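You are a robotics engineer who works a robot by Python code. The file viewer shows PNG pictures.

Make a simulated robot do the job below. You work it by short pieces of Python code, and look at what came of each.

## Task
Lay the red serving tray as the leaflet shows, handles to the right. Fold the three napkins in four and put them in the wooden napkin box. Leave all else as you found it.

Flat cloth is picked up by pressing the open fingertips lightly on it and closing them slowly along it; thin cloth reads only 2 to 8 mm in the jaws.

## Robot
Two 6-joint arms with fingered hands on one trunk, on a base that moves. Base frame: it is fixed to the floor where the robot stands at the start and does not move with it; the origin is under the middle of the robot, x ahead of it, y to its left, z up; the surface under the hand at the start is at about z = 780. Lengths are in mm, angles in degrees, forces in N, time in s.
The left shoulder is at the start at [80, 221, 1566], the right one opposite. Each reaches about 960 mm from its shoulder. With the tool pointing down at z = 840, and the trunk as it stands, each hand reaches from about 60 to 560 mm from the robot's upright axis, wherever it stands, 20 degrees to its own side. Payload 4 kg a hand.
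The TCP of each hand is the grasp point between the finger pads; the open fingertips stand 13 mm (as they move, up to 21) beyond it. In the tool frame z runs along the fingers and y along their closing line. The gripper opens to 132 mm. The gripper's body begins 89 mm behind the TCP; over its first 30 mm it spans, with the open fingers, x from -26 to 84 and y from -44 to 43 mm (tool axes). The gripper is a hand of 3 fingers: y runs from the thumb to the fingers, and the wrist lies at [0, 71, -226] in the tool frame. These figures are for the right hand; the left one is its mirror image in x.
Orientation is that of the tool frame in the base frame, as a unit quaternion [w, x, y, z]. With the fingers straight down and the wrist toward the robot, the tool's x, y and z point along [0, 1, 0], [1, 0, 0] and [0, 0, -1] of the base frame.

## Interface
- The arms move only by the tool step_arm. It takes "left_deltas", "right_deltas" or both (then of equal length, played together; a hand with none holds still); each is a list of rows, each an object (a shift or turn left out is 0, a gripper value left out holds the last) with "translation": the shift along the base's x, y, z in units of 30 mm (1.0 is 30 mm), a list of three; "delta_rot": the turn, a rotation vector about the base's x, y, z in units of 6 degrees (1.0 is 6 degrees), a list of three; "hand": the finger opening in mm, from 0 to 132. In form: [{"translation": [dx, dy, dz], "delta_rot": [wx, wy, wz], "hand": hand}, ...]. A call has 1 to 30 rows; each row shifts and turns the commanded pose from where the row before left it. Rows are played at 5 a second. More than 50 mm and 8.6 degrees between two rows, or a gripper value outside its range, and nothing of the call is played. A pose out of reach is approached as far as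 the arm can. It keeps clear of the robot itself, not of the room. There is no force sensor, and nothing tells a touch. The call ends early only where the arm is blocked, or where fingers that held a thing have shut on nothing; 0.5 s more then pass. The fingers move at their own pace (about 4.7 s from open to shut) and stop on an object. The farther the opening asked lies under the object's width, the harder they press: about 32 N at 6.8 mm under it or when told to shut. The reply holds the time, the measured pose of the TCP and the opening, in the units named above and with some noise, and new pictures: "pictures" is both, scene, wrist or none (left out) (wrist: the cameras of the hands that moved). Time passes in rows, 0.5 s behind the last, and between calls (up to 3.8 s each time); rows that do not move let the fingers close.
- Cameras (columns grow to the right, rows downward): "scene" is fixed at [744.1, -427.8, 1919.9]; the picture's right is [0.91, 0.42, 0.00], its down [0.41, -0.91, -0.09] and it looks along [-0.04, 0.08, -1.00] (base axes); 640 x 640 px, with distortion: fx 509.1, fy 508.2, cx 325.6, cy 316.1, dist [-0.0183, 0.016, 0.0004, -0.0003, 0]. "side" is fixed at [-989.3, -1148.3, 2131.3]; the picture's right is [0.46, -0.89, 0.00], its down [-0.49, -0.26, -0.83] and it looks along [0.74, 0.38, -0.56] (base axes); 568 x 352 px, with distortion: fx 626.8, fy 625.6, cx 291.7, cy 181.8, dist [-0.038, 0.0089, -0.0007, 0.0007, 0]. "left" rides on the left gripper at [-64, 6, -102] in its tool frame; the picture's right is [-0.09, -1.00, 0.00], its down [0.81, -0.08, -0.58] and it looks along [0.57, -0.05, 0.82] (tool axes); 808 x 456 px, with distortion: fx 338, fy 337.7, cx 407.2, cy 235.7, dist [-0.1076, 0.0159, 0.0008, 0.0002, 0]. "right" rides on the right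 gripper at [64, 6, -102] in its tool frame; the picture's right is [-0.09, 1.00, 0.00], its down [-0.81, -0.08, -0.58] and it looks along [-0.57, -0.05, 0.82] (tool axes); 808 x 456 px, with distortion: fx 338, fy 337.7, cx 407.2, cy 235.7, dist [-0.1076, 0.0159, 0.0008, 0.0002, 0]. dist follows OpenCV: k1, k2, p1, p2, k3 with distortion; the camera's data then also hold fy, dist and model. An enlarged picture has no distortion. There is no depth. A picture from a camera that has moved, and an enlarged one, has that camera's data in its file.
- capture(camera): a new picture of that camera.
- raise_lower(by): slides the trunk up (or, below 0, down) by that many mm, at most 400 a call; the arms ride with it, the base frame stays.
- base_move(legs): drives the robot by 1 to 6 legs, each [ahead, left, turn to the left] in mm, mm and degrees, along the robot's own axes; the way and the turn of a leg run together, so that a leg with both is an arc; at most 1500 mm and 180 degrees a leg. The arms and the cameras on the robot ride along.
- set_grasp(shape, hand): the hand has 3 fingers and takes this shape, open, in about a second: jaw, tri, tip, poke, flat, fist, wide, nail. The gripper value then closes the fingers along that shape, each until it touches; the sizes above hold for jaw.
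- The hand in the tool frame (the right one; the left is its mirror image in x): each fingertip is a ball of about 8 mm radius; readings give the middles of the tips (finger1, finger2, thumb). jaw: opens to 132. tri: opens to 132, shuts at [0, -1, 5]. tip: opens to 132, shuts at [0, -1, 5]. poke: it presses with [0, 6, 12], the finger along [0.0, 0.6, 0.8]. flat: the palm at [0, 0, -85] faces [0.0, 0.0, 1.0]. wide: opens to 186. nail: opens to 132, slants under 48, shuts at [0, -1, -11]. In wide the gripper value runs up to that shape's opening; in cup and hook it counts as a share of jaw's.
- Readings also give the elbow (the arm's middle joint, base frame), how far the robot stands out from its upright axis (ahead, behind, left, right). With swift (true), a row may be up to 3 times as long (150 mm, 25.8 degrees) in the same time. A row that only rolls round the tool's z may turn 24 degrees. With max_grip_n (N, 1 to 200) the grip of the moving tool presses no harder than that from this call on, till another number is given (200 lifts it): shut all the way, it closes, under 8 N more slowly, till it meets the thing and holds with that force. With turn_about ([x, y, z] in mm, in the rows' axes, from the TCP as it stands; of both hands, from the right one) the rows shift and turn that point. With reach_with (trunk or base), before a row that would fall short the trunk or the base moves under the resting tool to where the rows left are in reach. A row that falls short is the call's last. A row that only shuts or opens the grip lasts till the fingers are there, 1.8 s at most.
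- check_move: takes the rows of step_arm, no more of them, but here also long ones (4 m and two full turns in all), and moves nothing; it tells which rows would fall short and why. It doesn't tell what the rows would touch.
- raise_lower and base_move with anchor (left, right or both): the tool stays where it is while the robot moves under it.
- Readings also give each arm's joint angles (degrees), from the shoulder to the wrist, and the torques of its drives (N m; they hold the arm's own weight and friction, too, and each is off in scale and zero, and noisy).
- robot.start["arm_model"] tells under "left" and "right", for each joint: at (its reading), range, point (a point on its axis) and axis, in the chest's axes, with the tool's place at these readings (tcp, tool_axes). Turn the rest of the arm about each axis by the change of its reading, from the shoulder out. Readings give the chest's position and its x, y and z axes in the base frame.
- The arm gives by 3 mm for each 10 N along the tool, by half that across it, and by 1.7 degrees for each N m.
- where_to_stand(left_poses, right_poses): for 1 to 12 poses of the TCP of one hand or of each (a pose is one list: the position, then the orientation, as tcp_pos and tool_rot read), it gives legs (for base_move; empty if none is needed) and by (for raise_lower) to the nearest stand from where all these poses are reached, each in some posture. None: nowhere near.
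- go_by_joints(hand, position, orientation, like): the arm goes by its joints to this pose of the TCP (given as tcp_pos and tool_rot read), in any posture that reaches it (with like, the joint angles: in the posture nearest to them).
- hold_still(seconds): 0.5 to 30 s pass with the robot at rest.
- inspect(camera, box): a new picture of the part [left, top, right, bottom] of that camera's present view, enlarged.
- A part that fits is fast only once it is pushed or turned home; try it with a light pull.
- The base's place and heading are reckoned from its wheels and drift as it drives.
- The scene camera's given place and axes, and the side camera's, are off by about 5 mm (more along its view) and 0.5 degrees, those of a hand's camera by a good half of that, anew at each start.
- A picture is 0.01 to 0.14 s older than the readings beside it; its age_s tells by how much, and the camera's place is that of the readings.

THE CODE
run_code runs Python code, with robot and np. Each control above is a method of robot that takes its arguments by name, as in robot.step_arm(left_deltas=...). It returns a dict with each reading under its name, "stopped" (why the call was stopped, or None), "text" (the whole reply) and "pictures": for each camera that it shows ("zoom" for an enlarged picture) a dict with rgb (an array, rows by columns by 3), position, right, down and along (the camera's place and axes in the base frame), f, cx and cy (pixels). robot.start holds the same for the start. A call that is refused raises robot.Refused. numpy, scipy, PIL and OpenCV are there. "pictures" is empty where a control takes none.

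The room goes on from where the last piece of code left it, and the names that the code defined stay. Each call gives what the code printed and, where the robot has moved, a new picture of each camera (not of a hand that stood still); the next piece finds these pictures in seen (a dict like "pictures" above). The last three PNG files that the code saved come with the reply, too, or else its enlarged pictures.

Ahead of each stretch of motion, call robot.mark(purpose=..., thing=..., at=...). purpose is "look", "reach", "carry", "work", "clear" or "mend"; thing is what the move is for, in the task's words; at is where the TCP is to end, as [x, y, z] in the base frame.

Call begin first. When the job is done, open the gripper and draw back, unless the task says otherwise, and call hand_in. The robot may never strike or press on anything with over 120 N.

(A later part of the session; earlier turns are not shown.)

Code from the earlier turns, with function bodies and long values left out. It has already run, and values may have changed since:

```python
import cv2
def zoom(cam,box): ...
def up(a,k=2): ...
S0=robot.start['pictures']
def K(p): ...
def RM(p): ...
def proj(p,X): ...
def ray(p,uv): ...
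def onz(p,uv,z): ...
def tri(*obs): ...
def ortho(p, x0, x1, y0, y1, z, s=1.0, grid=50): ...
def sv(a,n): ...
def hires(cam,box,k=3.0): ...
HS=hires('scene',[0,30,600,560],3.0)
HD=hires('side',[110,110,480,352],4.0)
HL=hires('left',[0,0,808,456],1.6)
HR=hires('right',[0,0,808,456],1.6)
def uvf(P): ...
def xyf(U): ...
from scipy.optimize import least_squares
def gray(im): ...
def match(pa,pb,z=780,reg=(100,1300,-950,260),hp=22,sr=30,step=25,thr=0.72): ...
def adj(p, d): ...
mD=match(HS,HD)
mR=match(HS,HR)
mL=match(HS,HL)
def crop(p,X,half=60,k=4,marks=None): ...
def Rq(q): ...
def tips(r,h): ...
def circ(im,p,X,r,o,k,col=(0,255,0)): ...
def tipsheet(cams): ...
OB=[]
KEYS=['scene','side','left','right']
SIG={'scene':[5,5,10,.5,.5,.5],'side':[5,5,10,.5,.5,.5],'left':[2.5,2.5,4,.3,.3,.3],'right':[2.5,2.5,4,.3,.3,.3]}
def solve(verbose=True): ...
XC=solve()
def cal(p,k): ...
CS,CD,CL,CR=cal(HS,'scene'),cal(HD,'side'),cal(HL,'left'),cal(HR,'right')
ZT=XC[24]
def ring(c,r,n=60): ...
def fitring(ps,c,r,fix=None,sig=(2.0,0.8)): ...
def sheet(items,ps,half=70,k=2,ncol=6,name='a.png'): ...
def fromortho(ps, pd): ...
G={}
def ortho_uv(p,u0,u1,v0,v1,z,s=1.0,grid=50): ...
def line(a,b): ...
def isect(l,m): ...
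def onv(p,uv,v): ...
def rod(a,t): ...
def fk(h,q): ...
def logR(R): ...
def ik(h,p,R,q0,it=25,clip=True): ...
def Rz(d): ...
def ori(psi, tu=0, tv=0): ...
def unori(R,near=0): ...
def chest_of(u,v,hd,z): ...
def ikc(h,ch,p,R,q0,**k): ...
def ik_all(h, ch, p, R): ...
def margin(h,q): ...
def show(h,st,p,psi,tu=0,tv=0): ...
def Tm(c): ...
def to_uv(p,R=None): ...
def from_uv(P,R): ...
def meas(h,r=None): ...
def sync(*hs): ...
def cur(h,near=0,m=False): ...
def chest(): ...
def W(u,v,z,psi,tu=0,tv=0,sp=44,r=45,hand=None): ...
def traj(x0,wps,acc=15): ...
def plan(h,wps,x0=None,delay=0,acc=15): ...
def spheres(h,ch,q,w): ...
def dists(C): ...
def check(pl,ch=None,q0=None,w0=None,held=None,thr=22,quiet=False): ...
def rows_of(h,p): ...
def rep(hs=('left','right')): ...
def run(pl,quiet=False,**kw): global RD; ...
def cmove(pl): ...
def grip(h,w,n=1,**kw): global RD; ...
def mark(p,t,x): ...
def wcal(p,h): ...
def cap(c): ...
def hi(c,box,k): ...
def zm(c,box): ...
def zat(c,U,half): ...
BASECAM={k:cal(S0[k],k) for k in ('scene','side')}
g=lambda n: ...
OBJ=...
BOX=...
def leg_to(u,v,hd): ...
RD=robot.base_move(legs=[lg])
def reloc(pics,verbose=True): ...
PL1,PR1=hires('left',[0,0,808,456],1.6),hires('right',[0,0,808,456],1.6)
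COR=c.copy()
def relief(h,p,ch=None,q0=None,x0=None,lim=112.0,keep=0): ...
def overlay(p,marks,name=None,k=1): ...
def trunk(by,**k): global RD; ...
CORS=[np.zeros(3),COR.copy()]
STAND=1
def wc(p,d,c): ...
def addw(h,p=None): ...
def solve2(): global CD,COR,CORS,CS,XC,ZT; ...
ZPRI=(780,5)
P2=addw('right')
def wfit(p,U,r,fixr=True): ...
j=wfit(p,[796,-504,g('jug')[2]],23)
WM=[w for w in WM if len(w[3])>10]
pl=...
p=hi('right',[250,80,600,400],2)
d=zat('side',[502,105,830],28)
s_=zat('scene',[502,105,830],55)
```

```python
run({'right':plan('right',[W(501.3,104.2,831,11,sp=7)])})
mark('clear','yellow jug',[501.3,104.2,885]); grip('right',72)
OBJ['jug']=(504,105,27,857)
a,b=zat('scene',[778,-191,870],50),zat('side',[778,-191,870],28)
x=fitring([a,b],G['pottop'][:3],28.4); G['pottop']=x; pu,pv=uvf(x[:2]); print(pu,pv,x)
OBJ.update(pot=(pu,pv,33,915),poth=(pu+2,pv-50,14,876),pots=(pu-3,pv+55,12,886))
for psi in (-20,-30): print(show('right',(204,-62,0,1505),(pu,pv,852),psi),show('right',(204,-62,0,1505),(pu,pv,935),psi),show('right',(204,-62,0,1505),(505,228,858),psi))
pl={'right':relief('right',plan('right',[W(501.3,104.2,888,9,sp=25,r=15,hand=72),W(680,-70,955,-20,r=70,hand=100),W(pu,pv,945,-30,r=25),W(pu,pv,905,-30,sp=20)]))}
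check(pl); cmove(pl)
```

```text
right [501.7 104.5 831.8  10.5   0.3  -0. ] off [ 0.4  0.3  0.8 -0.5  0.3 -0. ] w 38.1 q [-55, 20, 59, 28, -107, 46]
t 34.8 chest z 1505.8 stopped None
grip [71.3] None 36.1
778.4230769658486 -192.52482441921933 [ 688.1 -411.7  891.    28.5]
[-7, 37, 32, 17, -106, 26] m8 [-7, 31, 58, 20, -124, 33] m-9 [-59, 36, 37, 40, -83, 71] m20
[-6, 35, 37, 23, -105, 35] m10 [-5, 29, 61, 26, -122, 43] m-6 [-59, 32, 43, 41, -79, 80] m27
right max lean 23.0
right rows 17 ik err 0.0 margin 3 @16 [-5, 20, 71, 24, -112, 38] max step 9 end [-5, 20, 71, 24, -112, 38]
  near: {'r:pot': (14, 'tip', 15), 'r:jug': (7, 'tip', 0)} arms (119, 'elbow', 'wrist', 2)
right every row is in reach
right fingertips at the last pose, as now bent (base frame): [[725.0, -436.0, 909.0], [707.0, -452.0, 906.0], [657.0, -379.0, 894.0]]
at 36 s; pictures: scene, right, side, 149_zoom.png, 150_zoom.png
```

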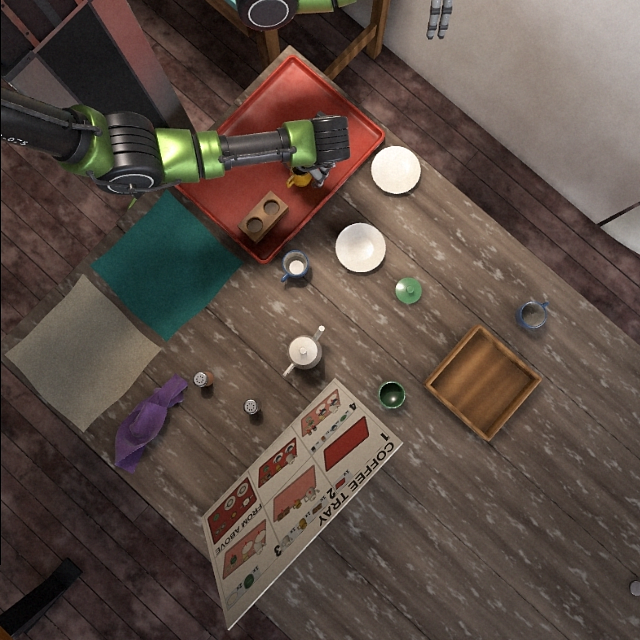

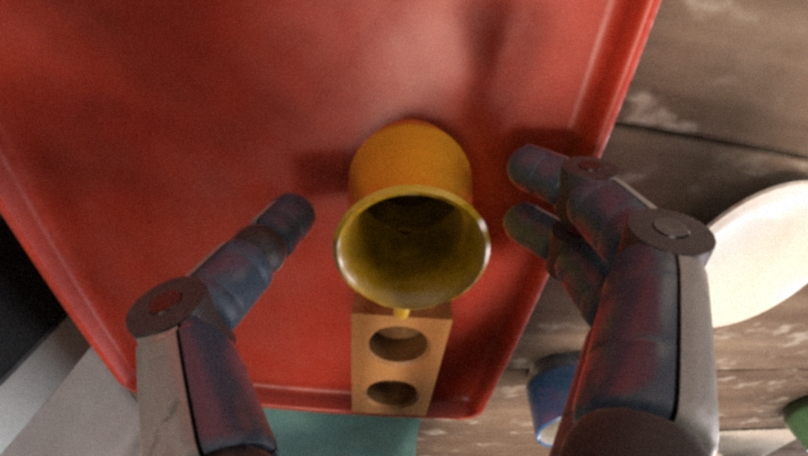

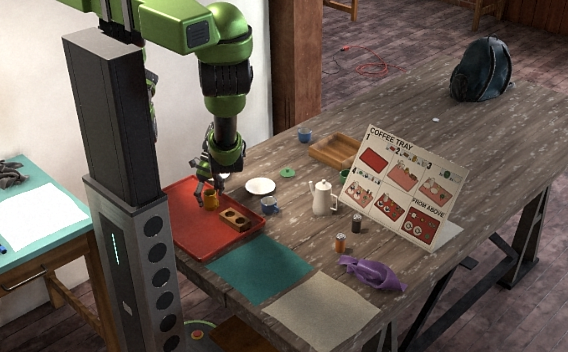

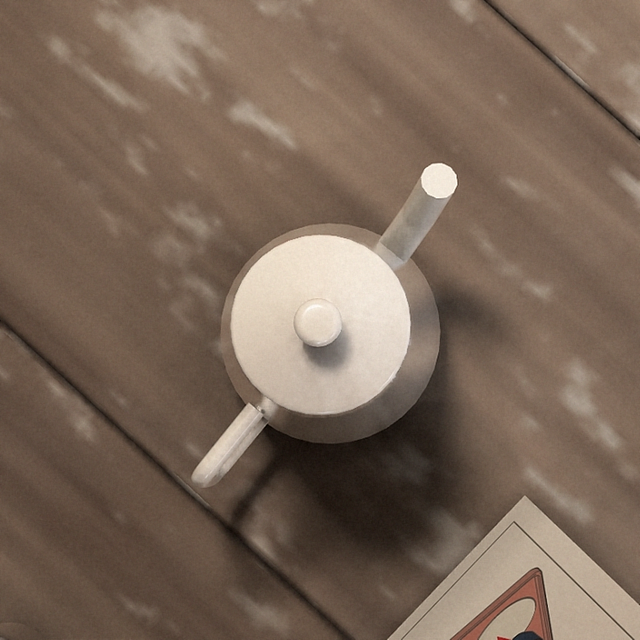

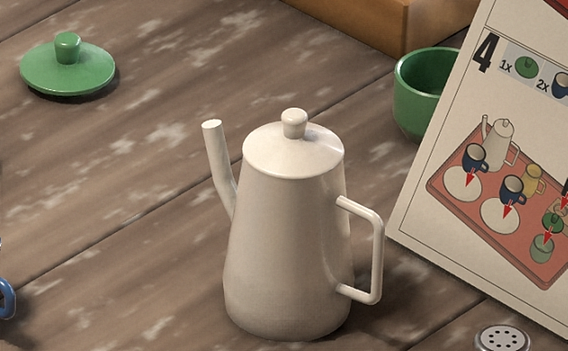

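```python
pl={'right':relief('right',plan('right',[W(501.3,104.2,890,13,sp=25,r=15,hand=72),W(640,-60,945,90,r=90,hand=96),W(pu,pv,950,160,r=25),W(pu,pv,900,160,sp=20)]))}
qe=check(pl); cmove(pl)
x0=np.array([pu,pv,850,160,0,0])
p3={'right':plan('right',[W(pu-3,pv+2,925,160,r=30,sp=25),W(640,60,948,158,r=100,sp=38),W(505.5,227.5,940,156.7,r=25,sp=38),W(505.5,227.5,856,156.7,sp=18)],x0=x0)}; check(p3,q0=qe,held={'right':[(-68,38)]})
```

```text
right max lean 28.0
right rows 32 ik err 0.0 margin 3 @9 [-47, -2, 102, -6, -112, -9] max step 10 end [-15, 9, 85, -25, -61, -140]
  near: {'r:pot': (14, 'tip', 30), 'r:jug': (8, 'tip', 0)} arms (114, 'elbow', 'wrist', 2)
right every row is in reach
right fingertips at the last pose, as now bent (base frame): [[643.0, -395.0, 918.0], [658.0, -376.0, 918.0], [721.0, -439.0, 919.0]]
right rows 23 ik err 0.0 margin 19 @16 [-72, 27, 66, -40, -96, -88] max step 8 end [-74, 34, 40, -40, -82, -74]
  near: {'r:pot': (-15, 'held', 4), 'r:poth': (-1, 'held', 0), 'r:pots': (-4, 'held', 3), 'r:table': (6, 'held', 22)} arms (-52, 'fore', 'wrist', 19)
at 36 s; pictures: scene, side
```

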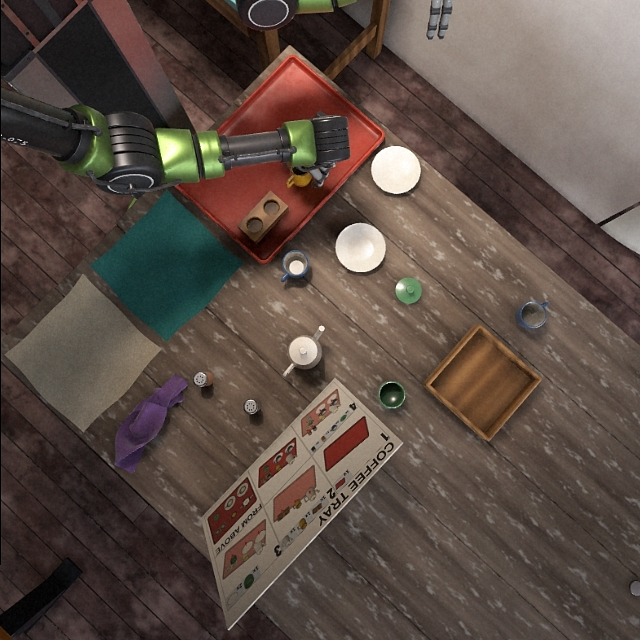

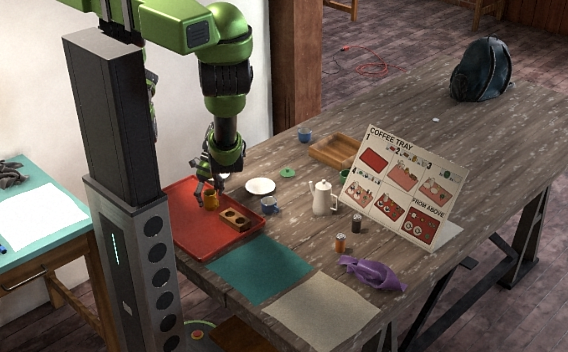

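```python
for tg in ([420,660,1150,-45,0,10],[380,690,1130,-45,0,10],[400,680,1220,-45,0,20]):
    pl['left']=relief('left',plan('left',[W(*tg)]))
    qe=check(pl); check(p3,q0=qe,held={'right':[(-68,38)]},thr=-50)
    C,r,nm=spheres('left',chest(),qe['left'],132); print('max v',(C[:,1]+r).max())
```

```text
left max lean 10.0
left rows 10 ik err 0.0 margin 14 @9 [66, 21, 111, -42, -101, -128] max step 4 end [66, 21, 111, -42, -101, -128]
right rows 32 ik err 0.0 margin 3 @9 [-47, -2, 102, -6, -112, -9] max step 10 end [-15, 9, 85, -25, -61, -140]
  near: {'r:pot': (14, 'tip', 30), 'r:jug': (8, 'tip', 0)} arms (119, 'elbow', 'wrist', 2)
right rows 23 ik err 0.0 margin 19 @16 [-72, 27, 66, -40, -96, -88] max step 8 end [-74, 34, 40, -40, -82, -74]
  near: {} arms (-32, 'elbow', 'wrist', 18)
max v 720.2051649436893
left max lean 10.0
left rows 10 ik err 0.0 margin 20 @9 [72, 21, 107, -38, -95, -129] max step 5 end [72, 21, 107, -38, -95, -129]
right rows 32 ik err 0.0 margin 3 @9 [-47, -2, 102, -6, -112, -9] max step 10 end [-15, 9, 85, -25, -61, -140]
  near: {'r:pot': (14, 'tip', 30), 'r:jug': (8, 'tip', 0)} arms (120, 'elbow', 'wrist', 1)
right rows 23 ik err 0.0 margin 19 @16 [-72, 27, 66, -40, -96, -88] max step 8 end [-74, 34, 40, -40, -82, -74]
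  near: {} arms (-15, 'elbow', 'wrist', 18)
max v 750.2063321403541
left max lean 20.0
left rows 12 ik err 0.0 margin 17 @11 [67, 23, 118, -44, -98, -131] max step 4 end [67, 23, 118, -44, -98, -131]
right rows 32 ik err 0.0 margin 3 @9 [-47, -2, 102, -6, -112, -9] max step 10 end [-15, 9, 85, -25, -61, -140]
  near: {'r:pot': (14, 'tip', 30), 'r:jug': (8, 'tip', 0)} arms (117, 'elbow', 'wrist', 2)
right rows 23 ik err 0.0 margin 19 @16 [-72, 27, 66, -40, -96, -88] max step 8 end [-74, 34, 40, -40, -82, -74]
  near: {} arms (-22, 'elbow', 'wrist', 18)
max v 738.5186207768784
at 36 s; pictures: none, as the robot has not moved
```

```python
OBJ['pot']=(pu,pv,29,893); OBJ['potk']=(pu,pv,9,915); OBJ['potb']=(pu,pv,34,850)
pl={'right':relief('right',plan('right',[W(501.3,104.2,888,9,sp=25,r=15,hand=72),W(690,-70,950,-22,r=70,hand=104),W(pu,pv,935,-28,r=25),W(pu,pv,885,-28,sp=18)]))}
qe=check(pl); cmove(pl); print(np.array([x for x,_ in pl['right']])[-6:])
x0=np.array([pu,pv,852,-28,0,0]); check({'right':plan('right',[W(*x0)],x0=pl['right'][-1][0])},q0=qe,w0={'right':104})
sav={k:OBJ.pop(k) for k in ('pot','potk','potb','poth','pots')}
p3={'right':relief('right',plan('right',[W(pu-2,pv+6,884,-28,r=20,sp=20),W(745,-50,900,-29,r=60,sp=34),W(640,150,915,-30,r=80,sp=34),W(505.5,227.5,905,-31.3,r=25,sp=34),W(505.5,227.5,858,-31.3,sp=16)],x0=x0),q0=qe['right'],x0=x0,lim=113)}; check(p3,q0=qe,held={'right':[(-70,38)]},thr=40)
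OBJ.update(sav)
```

```text
right max lean 21.0
right rows 17 ik err 0.0 margin 3 @11 [-11, 11, 90, 25, -112, 39] max step 9 end [-6, 24, 62, 23, -111, 36]
  near: {'r:pot': (20, 'tip', 14), 'r:jug': (7, 'tip', 0)} arms (120, 'elbow', 'wrist', 2)
right every row is in reach
right fingertips at the last pose, as now bent (base frame): [[726.0, -435.0, 886.0], [709.0, -452.0, 885.0], [655.0, -380.0, 876.0]]
[[ 748.4 -150.9  940.1  -26.    20.6    3.9]
 [ 766.  -175.3  937.   -27.2   20.8    2.8]
 [ 775.5 -188.4  924.4  -27.8   19.7    2.1]
 [ 778.2 -192.2  907.1  -28.    17.3    1.7]
 [ 778.4 -192.5  891.2  -28.    13.3    1.3]
 [ 778.4 -192.5  885.   -28.     8.     0.8]]
right rows 5 ik err 0.0 margin 4 @0 [-6, 25, 60, 23, -111, 35] max step 8 end [-6, 34, 38, 22, -106, 33]
  near: {'r:potk': (9, 'fing', 4), 'r:potb': (17, 'tip', 3)} arms (282, 'shoulder', 'shoulder', 4)
right max lean 1.0
right rows 21 ik err 0.0 margin 2 @2 [-9, 29, 53, 25, -113, 40] max step 20 end [-59, 31, 45, 41, -79, 81]
  near: {'r:s2': (31, 'held', 6), 'r:cup1': (35, 'held', 7), 'r:table': (6, 'held', 20)} arms (75, 'fore', 'flange', 17)
at 36 s; pictures: scene, side
```

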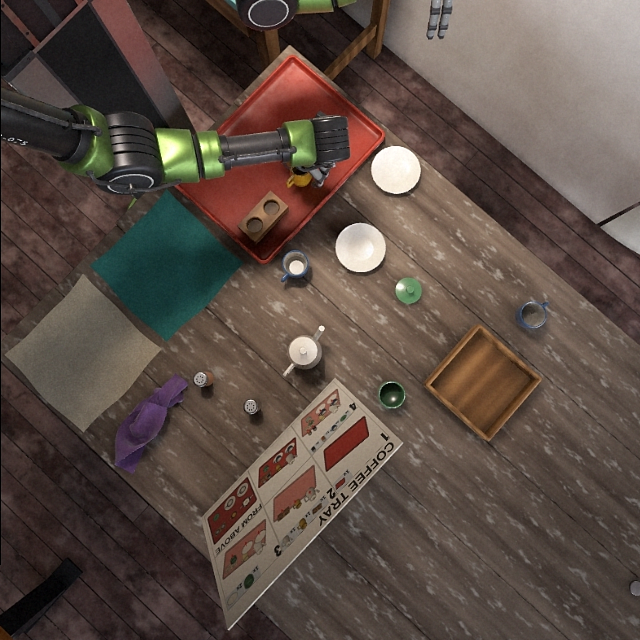

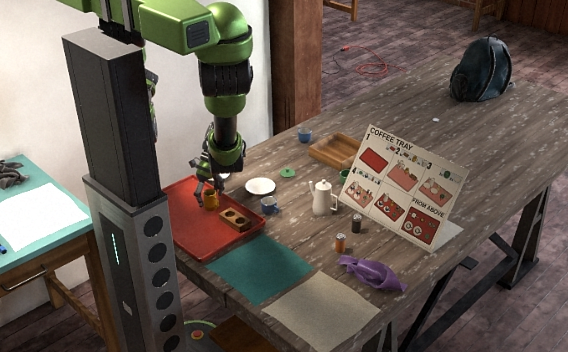

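```python
mark('reach','white coffee pot',[pu,pv,855]); run(pl)
p=cap('right'); overlay(p,[ring([pu,pv,891],28.5,30)],'a.png',1.5);
```

```text
right [ 779.  -192.5  884.9  -28.4    7.9    0.5] off [ 0.5  0.  -0.1 -0.4 -0.1 -0.3] w 104.8 q [-6, 23, 64, 23, -112, 37]
t 40.1 chest z 1505.7 stopped None
at 40 s; pictures: scene, right, side, a.png
```

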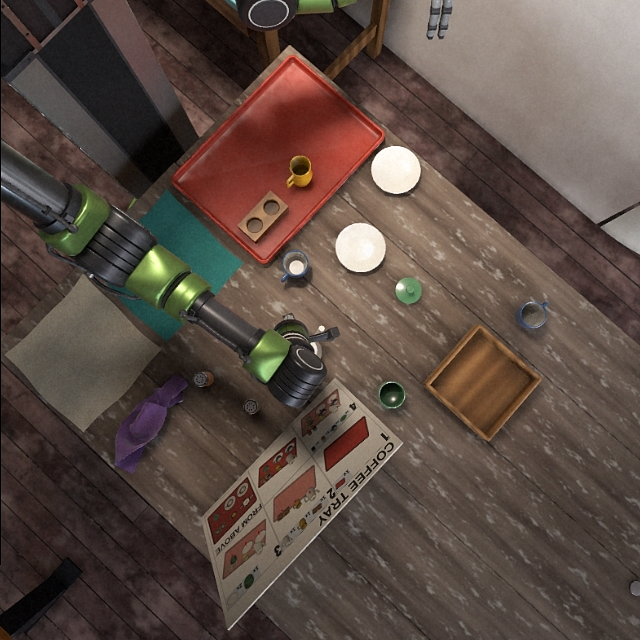

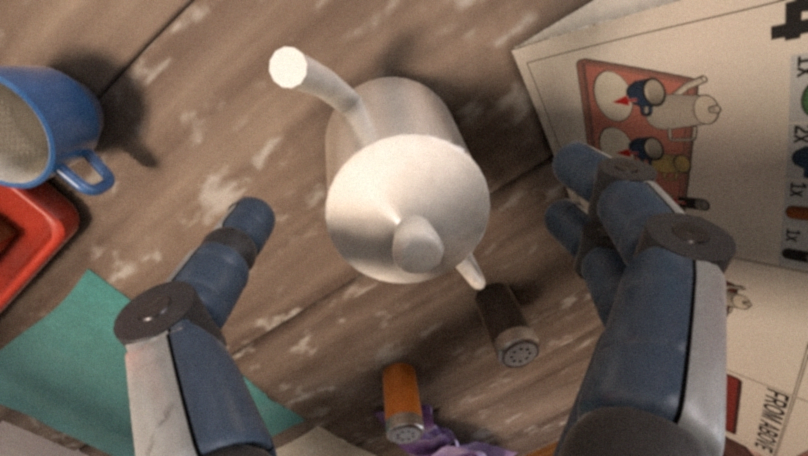

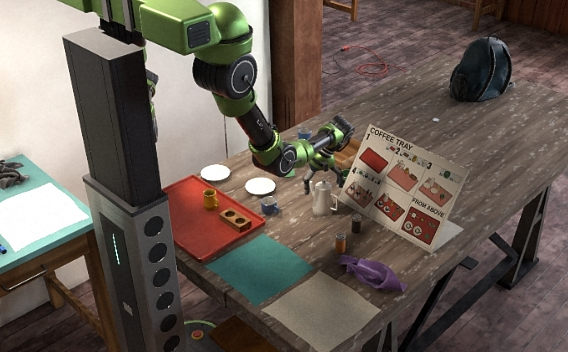

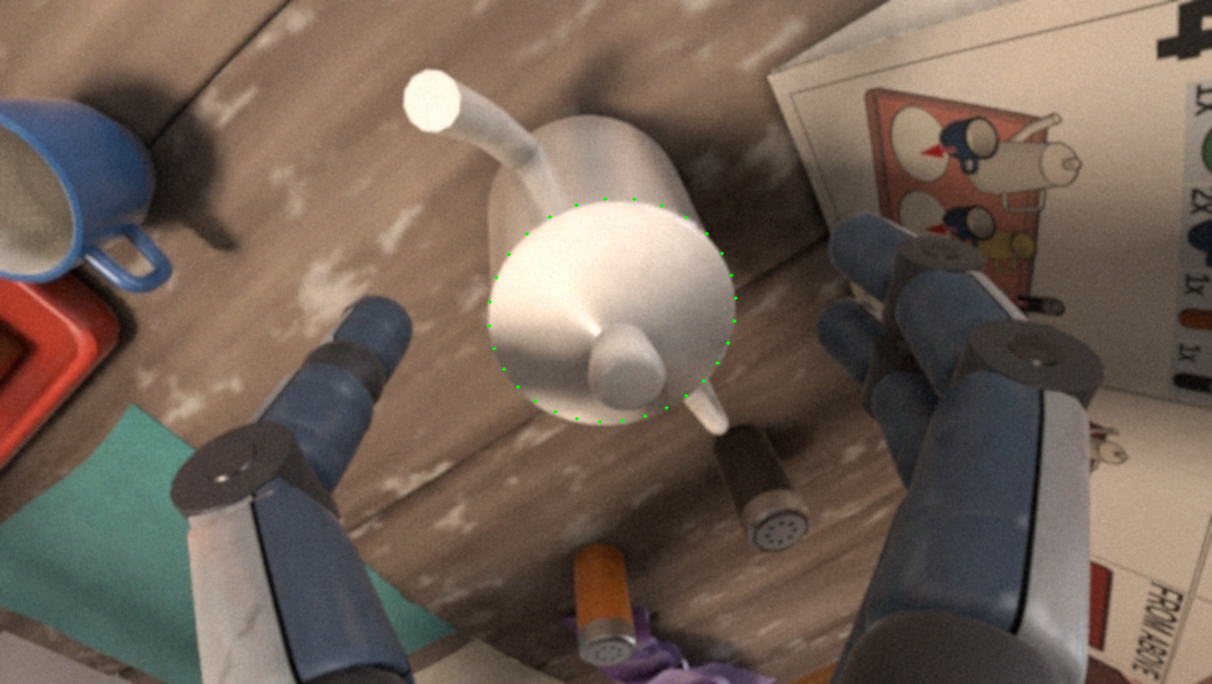

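```python
run({'right':plan('right',[W(pu-.8,pv+.4,854,-28,sp=16,hand=84)])})
grip('right',0,max_grip_n=28); print(RD['right_fingertips']); pa=cap('right')
for k in ('pot','potk','potb','poth','pots'): OBJ.pop(k)
p3={'right':relief('right',plan('right',[W(pu-3,pv+6,885,-28,r=20,sp=18),W(728,-50,902,-29,r=60,sp=32),W(620,150,918,-30,r=80,sp=32),W(504,228,905,-31.3,r=25,sp=32),W(504,228,872,-31.3,sp=16)]),lim=113)}; check(p3,held={'right':[(-72,38)]},thr=40); cmove(p3)
```

```text
right [ 777.7 -191.6  854.1  -28.3   -0.    -0.3] off [ 0.   0.5  0.1 -0.3 -0.  -0.3] w 84.6 q [-6, 32, 42, 22, -108, 35]
t 41.6 chest z 1505.7 stopped None
grip [57.0] None 43.4
[[12.5, 36.5, 5.3], [-11.4, 37.4, 5.1], [0.0, -36.8, 4.0]]
right max lean 4.0
right rows 21 ik err 0.0 margin 2 @2 [-9, 25, 60, 25, -113, 40] max step 8 end [-60, 30, 50, 41, -81, 84]
  near: {'r:s2': (32, 'held', 7), 'r:cup1': (20, 'held', 7), 'r:jug': (37, 'held', 15), 'r:table': (8, 'held', 0)} arms (71, 'fore', 'flange', 18)
right every row is in reach
right fingertips at the last pose, as now bent (base frame): [[581.0, 51.0, 867.0], [563.0, 35.0, 867.0], [524.0, 99.0, 868.0]]
at 43 s; pictures: scene, right, side
```

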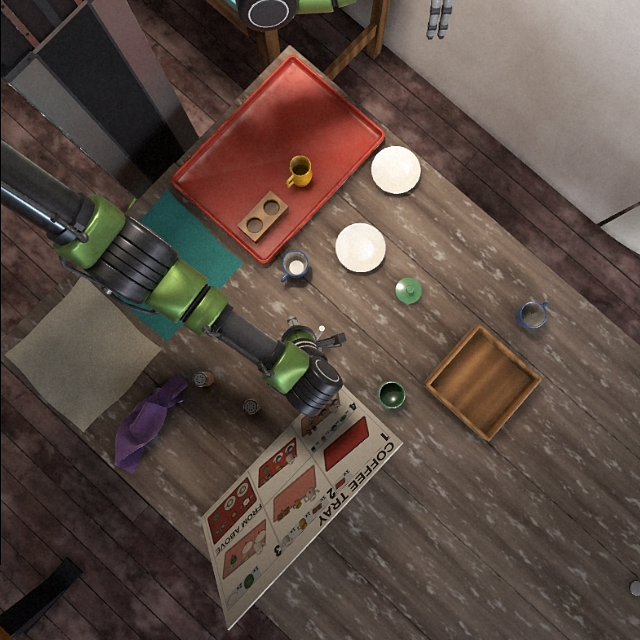

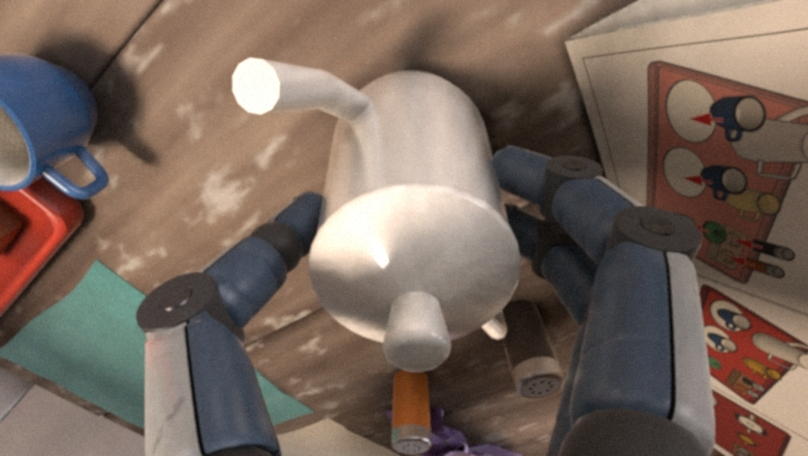

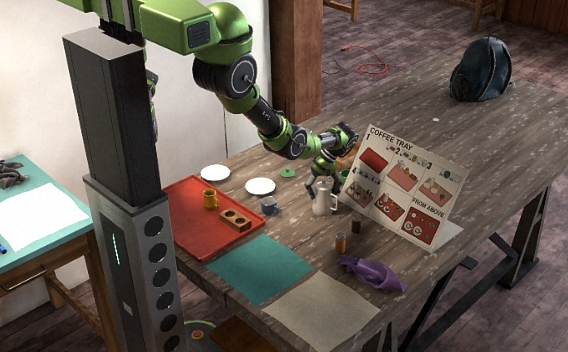

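```python
mark('carry','white coffee pot',[504,228,860]); run(p3)
pb=cap('right'); sv(cv2.addWeighted(pa['rgb'],.5,pb['rgb'],.5,0),'a.png')
sv(zat('side',[504,228,840],30)['rgb'],'b.png')
```

```text
right [503.9 228.5 872.2 -31.5  -0.   -0.2] off [-0.1  0.5  0.2 -0.2 -0.  -0.2] w 57.0 q [-60, 30, 50, 40, -81, 84]
t 48.0 chest z 1505.7 stopped None
at 48 s; pictures: scene, right, side, a.png, b.png
```

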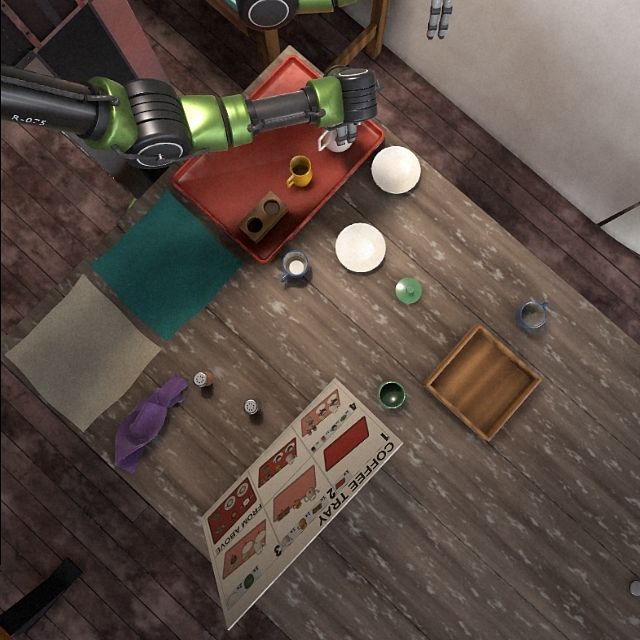

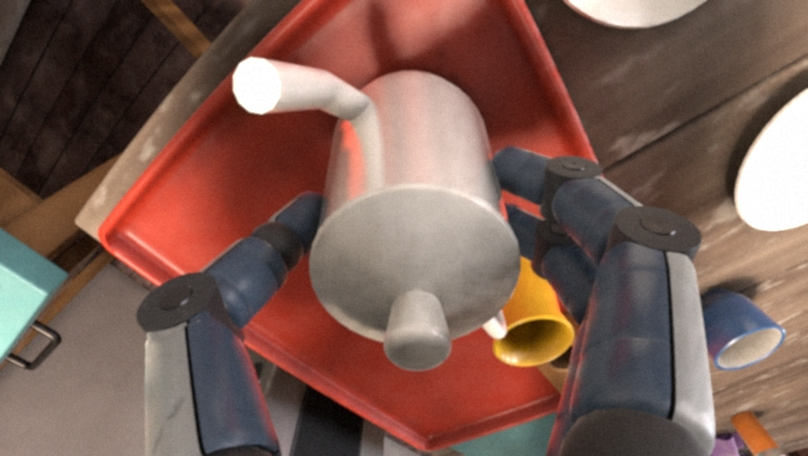

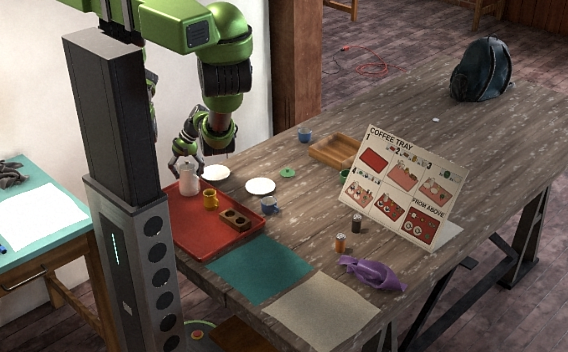

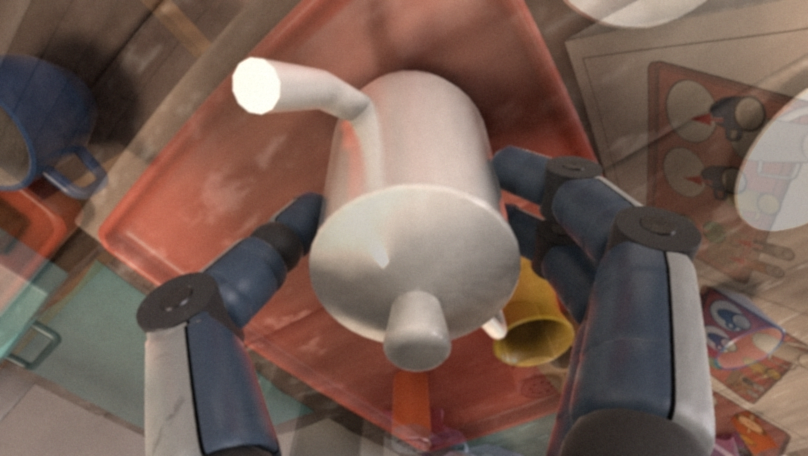

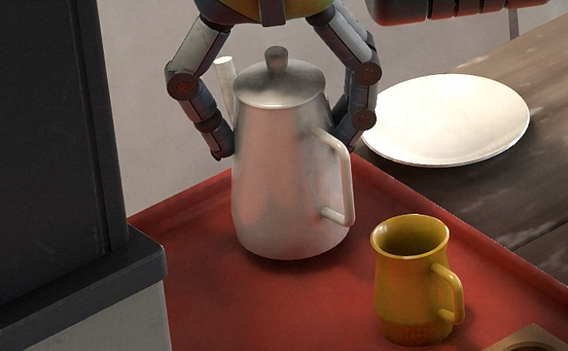

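```python
run({'right':plan('right',[W(504.2,227.8,859,-31.3,sp=7)])})
mark('clear','white coffee pot',[504,228,945]); grip('right',88)
OBJ.update(pot=(505,227.5,29,899),potk=(505,227.5,9,921),potb=(505,227.5,37,850),poth=(505,178,14,882),pots=(505,283,12,892))
a,b=zat('scene',[715,67,799],50),zat('side',[715,67,799],28); G['s2']=fitring([a,b],G['s2'][:3],56.8); su,sv_,_=g('s2'); print(g('s2'))
pl={'right':relief('right',plan('right',[W(504,227.5,945,-33,sp=25,r=15,hand=100),W(650,115,940,-70,r=70,hand=132),W(su,sv_,875,-90,r=25),W(su,sv_,832,-90,sp=20)]))}
qe=check(pl); cmove(pl)
x0=np.array([su,sv_,800,-90,0,0])
p3={'right':plan('right',[W(su-5,sv_,885,-88,r=30,sp=25),W(520,90,915,-65,r=90,sp=36),W(360,105,890,-45,r=30,sp=36),W(360,105,806,-45,sp=16)],x0=x0)}; check(p3,q0=qe,held={'right':[(-18,35),(-3,57)]},thr=30)
```

```text
right [504.4 228.7 860.  -31.5  -0.   -0.2] off [ 0.2  0.9  1.  -0.2 -0.  -0.2] w 57.0 q [-60, 30, 46, 41, -79, 82]
t 48.9 chest z 1505.7 stopped None
grip [86.5] None 50.3
[715.   66.9 798.6]
right max lean 0.0
right rows 17 ik err 0.0 margin 24 @4 [-59, 26, 68, 40, -91, 95] max step 6 end [-33, 24, 52, 40, -58, 107]
  near: {'r:pot': (17, 'tip', 0), 'r:potk': (10, 'tip', 6), 'r:potb': (13, 'tip', 0), 'r:poth': (18, 'tip', 0)} arms (53, 'fore', 'palm', 3)
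right every row is in reach
right fingertips at the last pose, as now bent (base frame): [[698.0, -199.0, 827.0], [675.0, -191.0, 827.0], [718.0, -95.0, 828.0]]
right rows 20 ik err 0.0 margin 27 @0 [-33, 27, 43, 42, -54, 102] max step 8 end [-70, -2, 81, 40, -66, 103]
  near: {'r:s2': (-9, 'held', 0), 'r:jug': (29, 'held', 11), 'r:poth': (28, 'held', 9), 'r:table': (6, 'held', 19)} arms (49, 'elbow', 'wrist', 14)
at 50 s; pictures: scene, right, side, 171_zoom.png, 172_zoom.png
```

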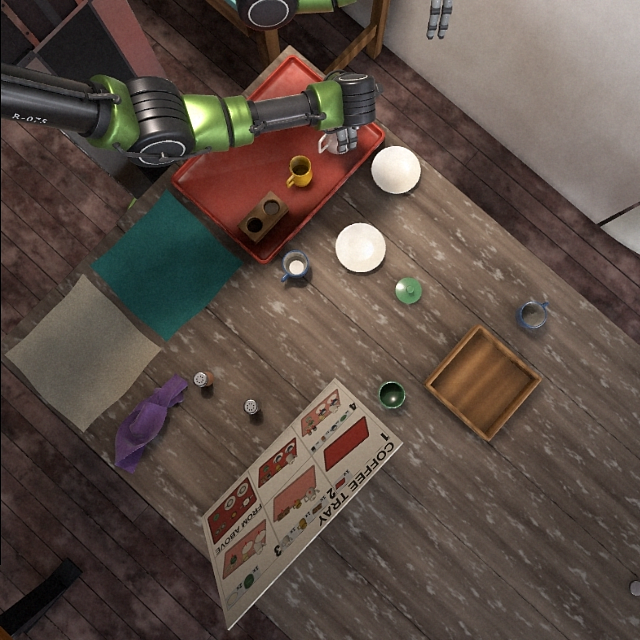

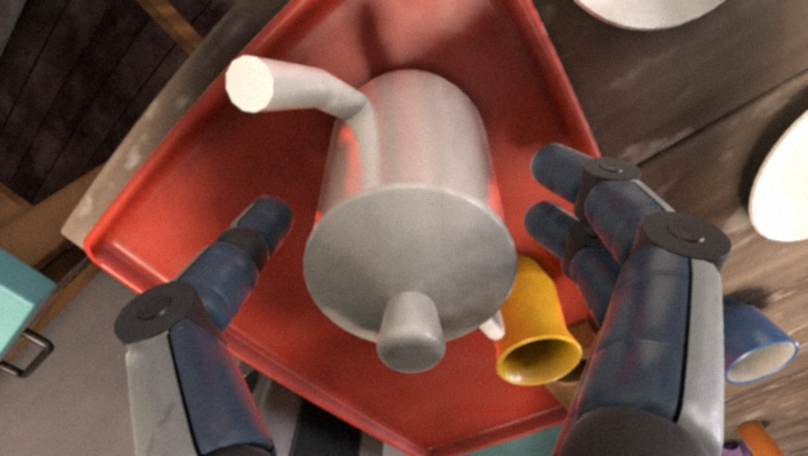

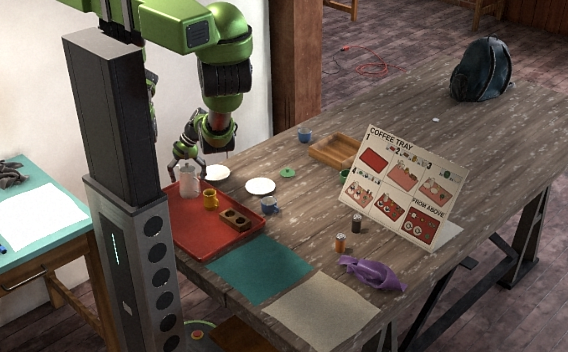

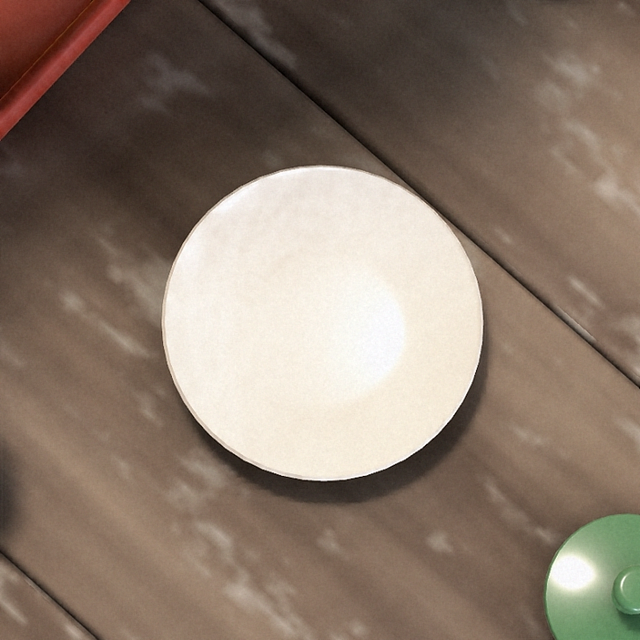

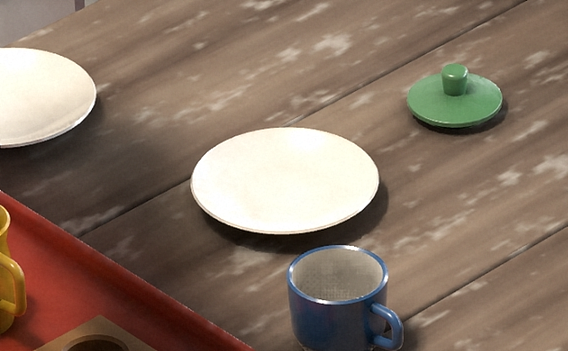

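```python
pl={'right':relief('right',plan('right',[W(504,227.5,957,-33,sp=25,r=15,hand=100),W(650,115,950,-70,r=70,hand=132),W(su,sv_,875,-90,r=25),W(su,sv_,828,-90,sp=20)]))}
check(pl); mark('reach','white saucer',[su,sv_,800]); run(pl)
P3=addw('right'); p=wcal(P3,'right'); overlay(p,[ring([su,sv_,798.6],56.8,40)],'a.png'); print(wfit(p,[su,sv_,798.6],56.8))
```

```text
right max lean 0.0
right rows 17 ik err 0.0 margin 23 @4 [-59, 26, 69, 40, -92, 96] max step 6 end [-33, 24, 50, 40, -57, 106]
  near: {'r:s2': (20, 'tip', 16), 'r:pot': (17, 'tip', 0), 'r:potk': (16, 'fing', 0), 'r:potb': (13, 'tip', 0), 'r:poth': (18, 'tip', 0)} arms (50, 'fore', 'palm', 3)
right [715.5  66.6 827.3 -90.2  -0.2  -0.1] off [ 0.5 -0.2 -0.7 -0.2 -0.2 -0.1] w 132.1 q [-33, 24, 51, 40, -57, 107]
t 54.2 chest z 1505.7 stopped None
right matches 11
[713.4  66.  798.6  56.9]
at 54 s; pictures: scene, right, side, a.png
```

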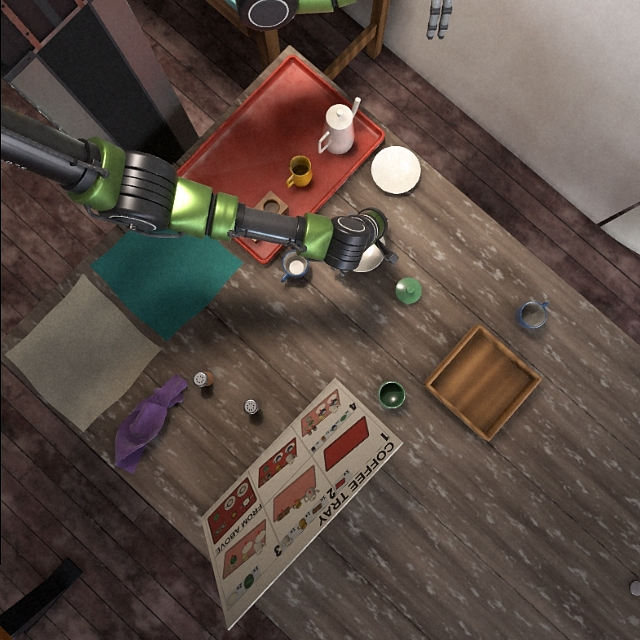

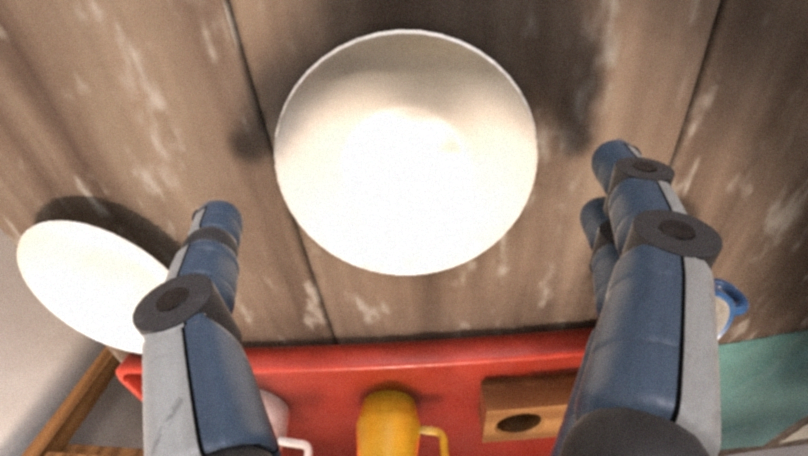

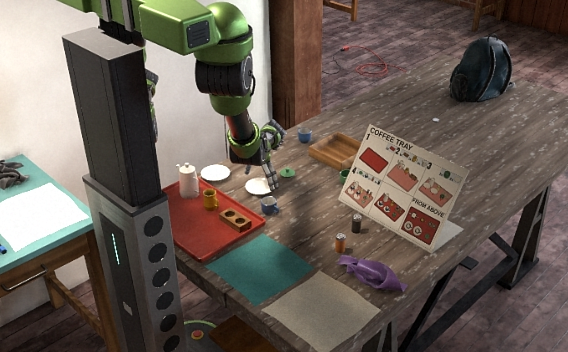

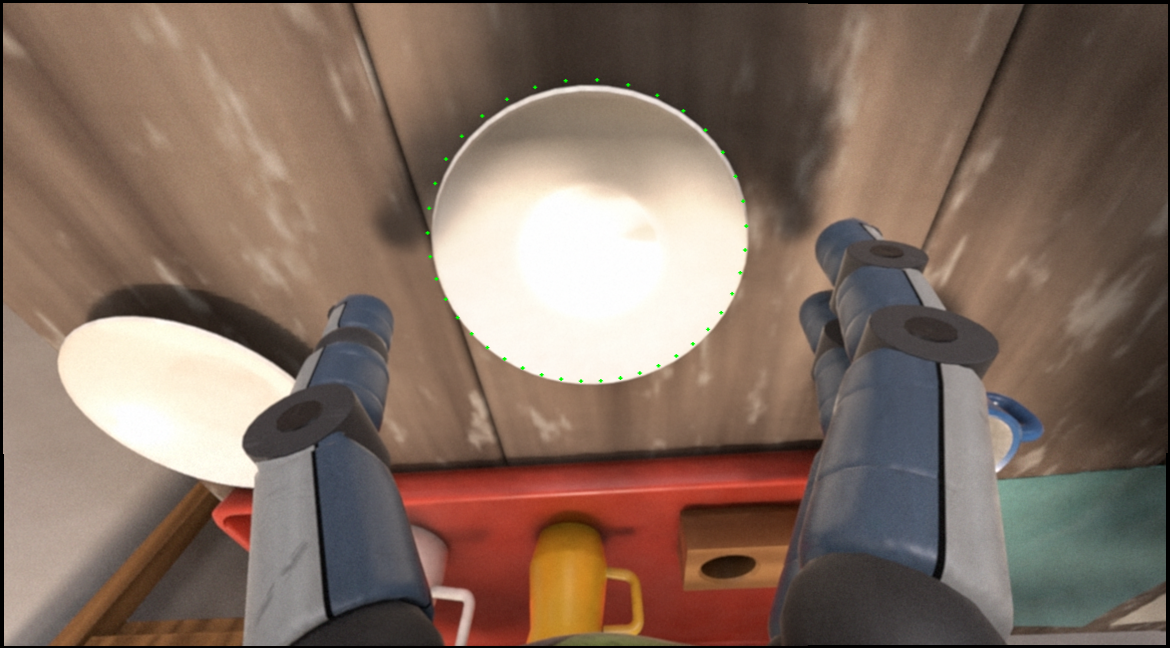

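```python
run({'right':plan('right',[W(713.4,66.8,799.8,-90,sp=12)])})
grip('right',0,max_grip_n=14); print(RD['right_fingertips']); pa=cap('right')
sv(zat('side',[715,67,799],28)['rgb'],'a.png')
```

```text
right [714.1  67.  799.5 -90.2  -0.2  -0.1] off [ 0.7  0.2 -0.3 -0.2 -0.2 -0.1] w 132.1 q [-33, 27, 41, 43, -52, 101]
t 55.4 chest z 1505.7 stopped None
grip [107.9] None 57.3
[[11.5, 61.4, 6.1], [-12.2, 60.0, 6.5], [-0.3, -62.1, 4.1]]
at 57 s; pictures: scene, right, side, a.png
```

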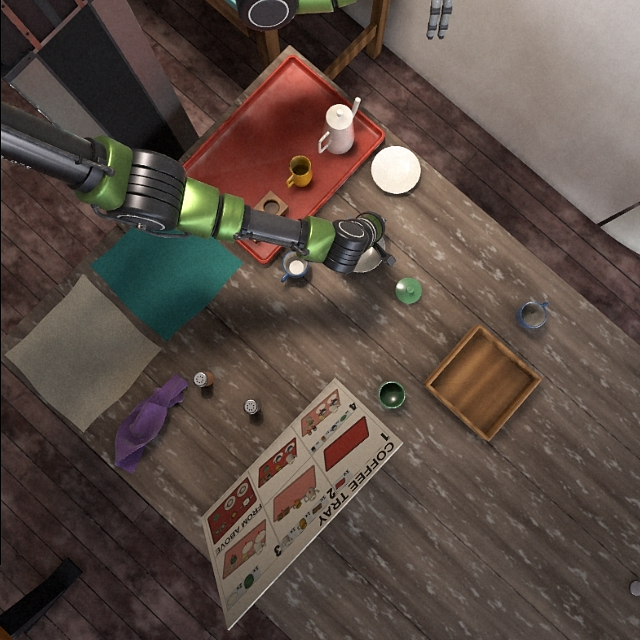

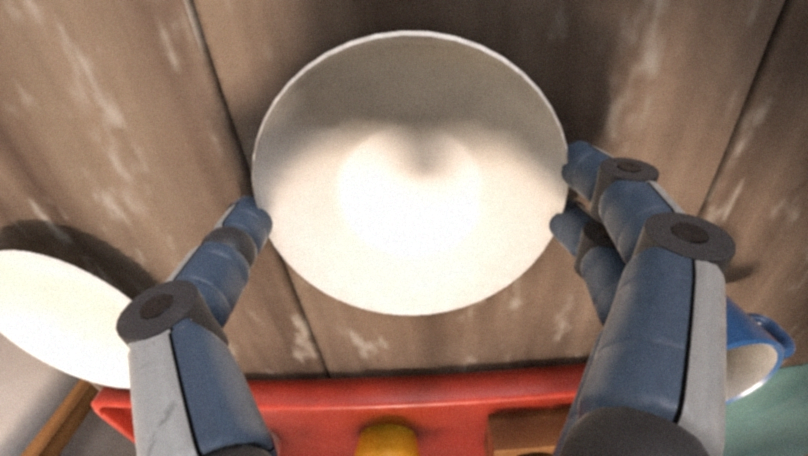

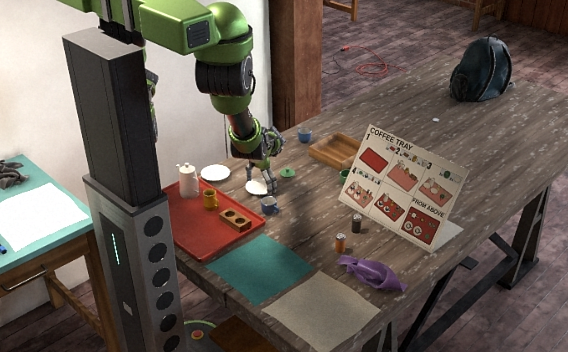

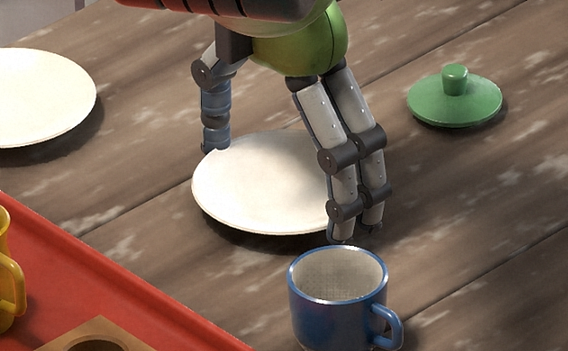

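```python
OBJ.pop('s2'); Rt=Rz(-0.65); tc=np.array([435,101.5,790.5])
for n,o_,hs in (('rimN',[-146,0,0],[5,209,9]),('rimF',[146,0,0],[5,209,9]),('rimL',[0,204,0],[150,5,9]),('rimR',[0,-204,0],[150,5,9])): BOX[n]=(tc+Rt@o_,Rt,np.array(hs))
p3={'right':plan('right',[W(708,65,880,-88,r=30,sp=20),W(520,65,912,-65,r=90,sp=32),W(360,105,888,-45,r=30,sp=32),W(360,105,816,-45,sp=16)])}; check(p3,held={'right':[(-18,35),(-3,57)]},thr=30)
mark('carry','white saucer',[360,105,805]); run(p3)
pb=cap('right'); sv(cv2.addWeighted(pa['rgb'],.5,pb['rgb'],.5,0),'a.png'); print(wfit(pb,[360,105,815],56.8))
```

```text
right rows 21 ik err 0.0 margin 28 @0 [-33, 26, 44, 42, -54, 102] max step 7 end [-70, -2, 83, 39, -67, 104]
  near: {'r:jug': (26, 'held', 12), 'r:table': (8, 'held', 0), 'r:rimN': (16, 'held', 20)} arms (49, 'elbow', 'wrist', 16)
right [360.  105.6 816.7 -45.2   0.   -0.3] off [-0.   0.6  0.7 -0.2  0.  -0.3] w 106.3 q [-70, -2, 83, 39, -67, 105]
t 61.9 chest z 1505.7 stopped None
[358.8 103.5 815.   58.1]
at 62 s; pictures: scene, right, side, a.png
```

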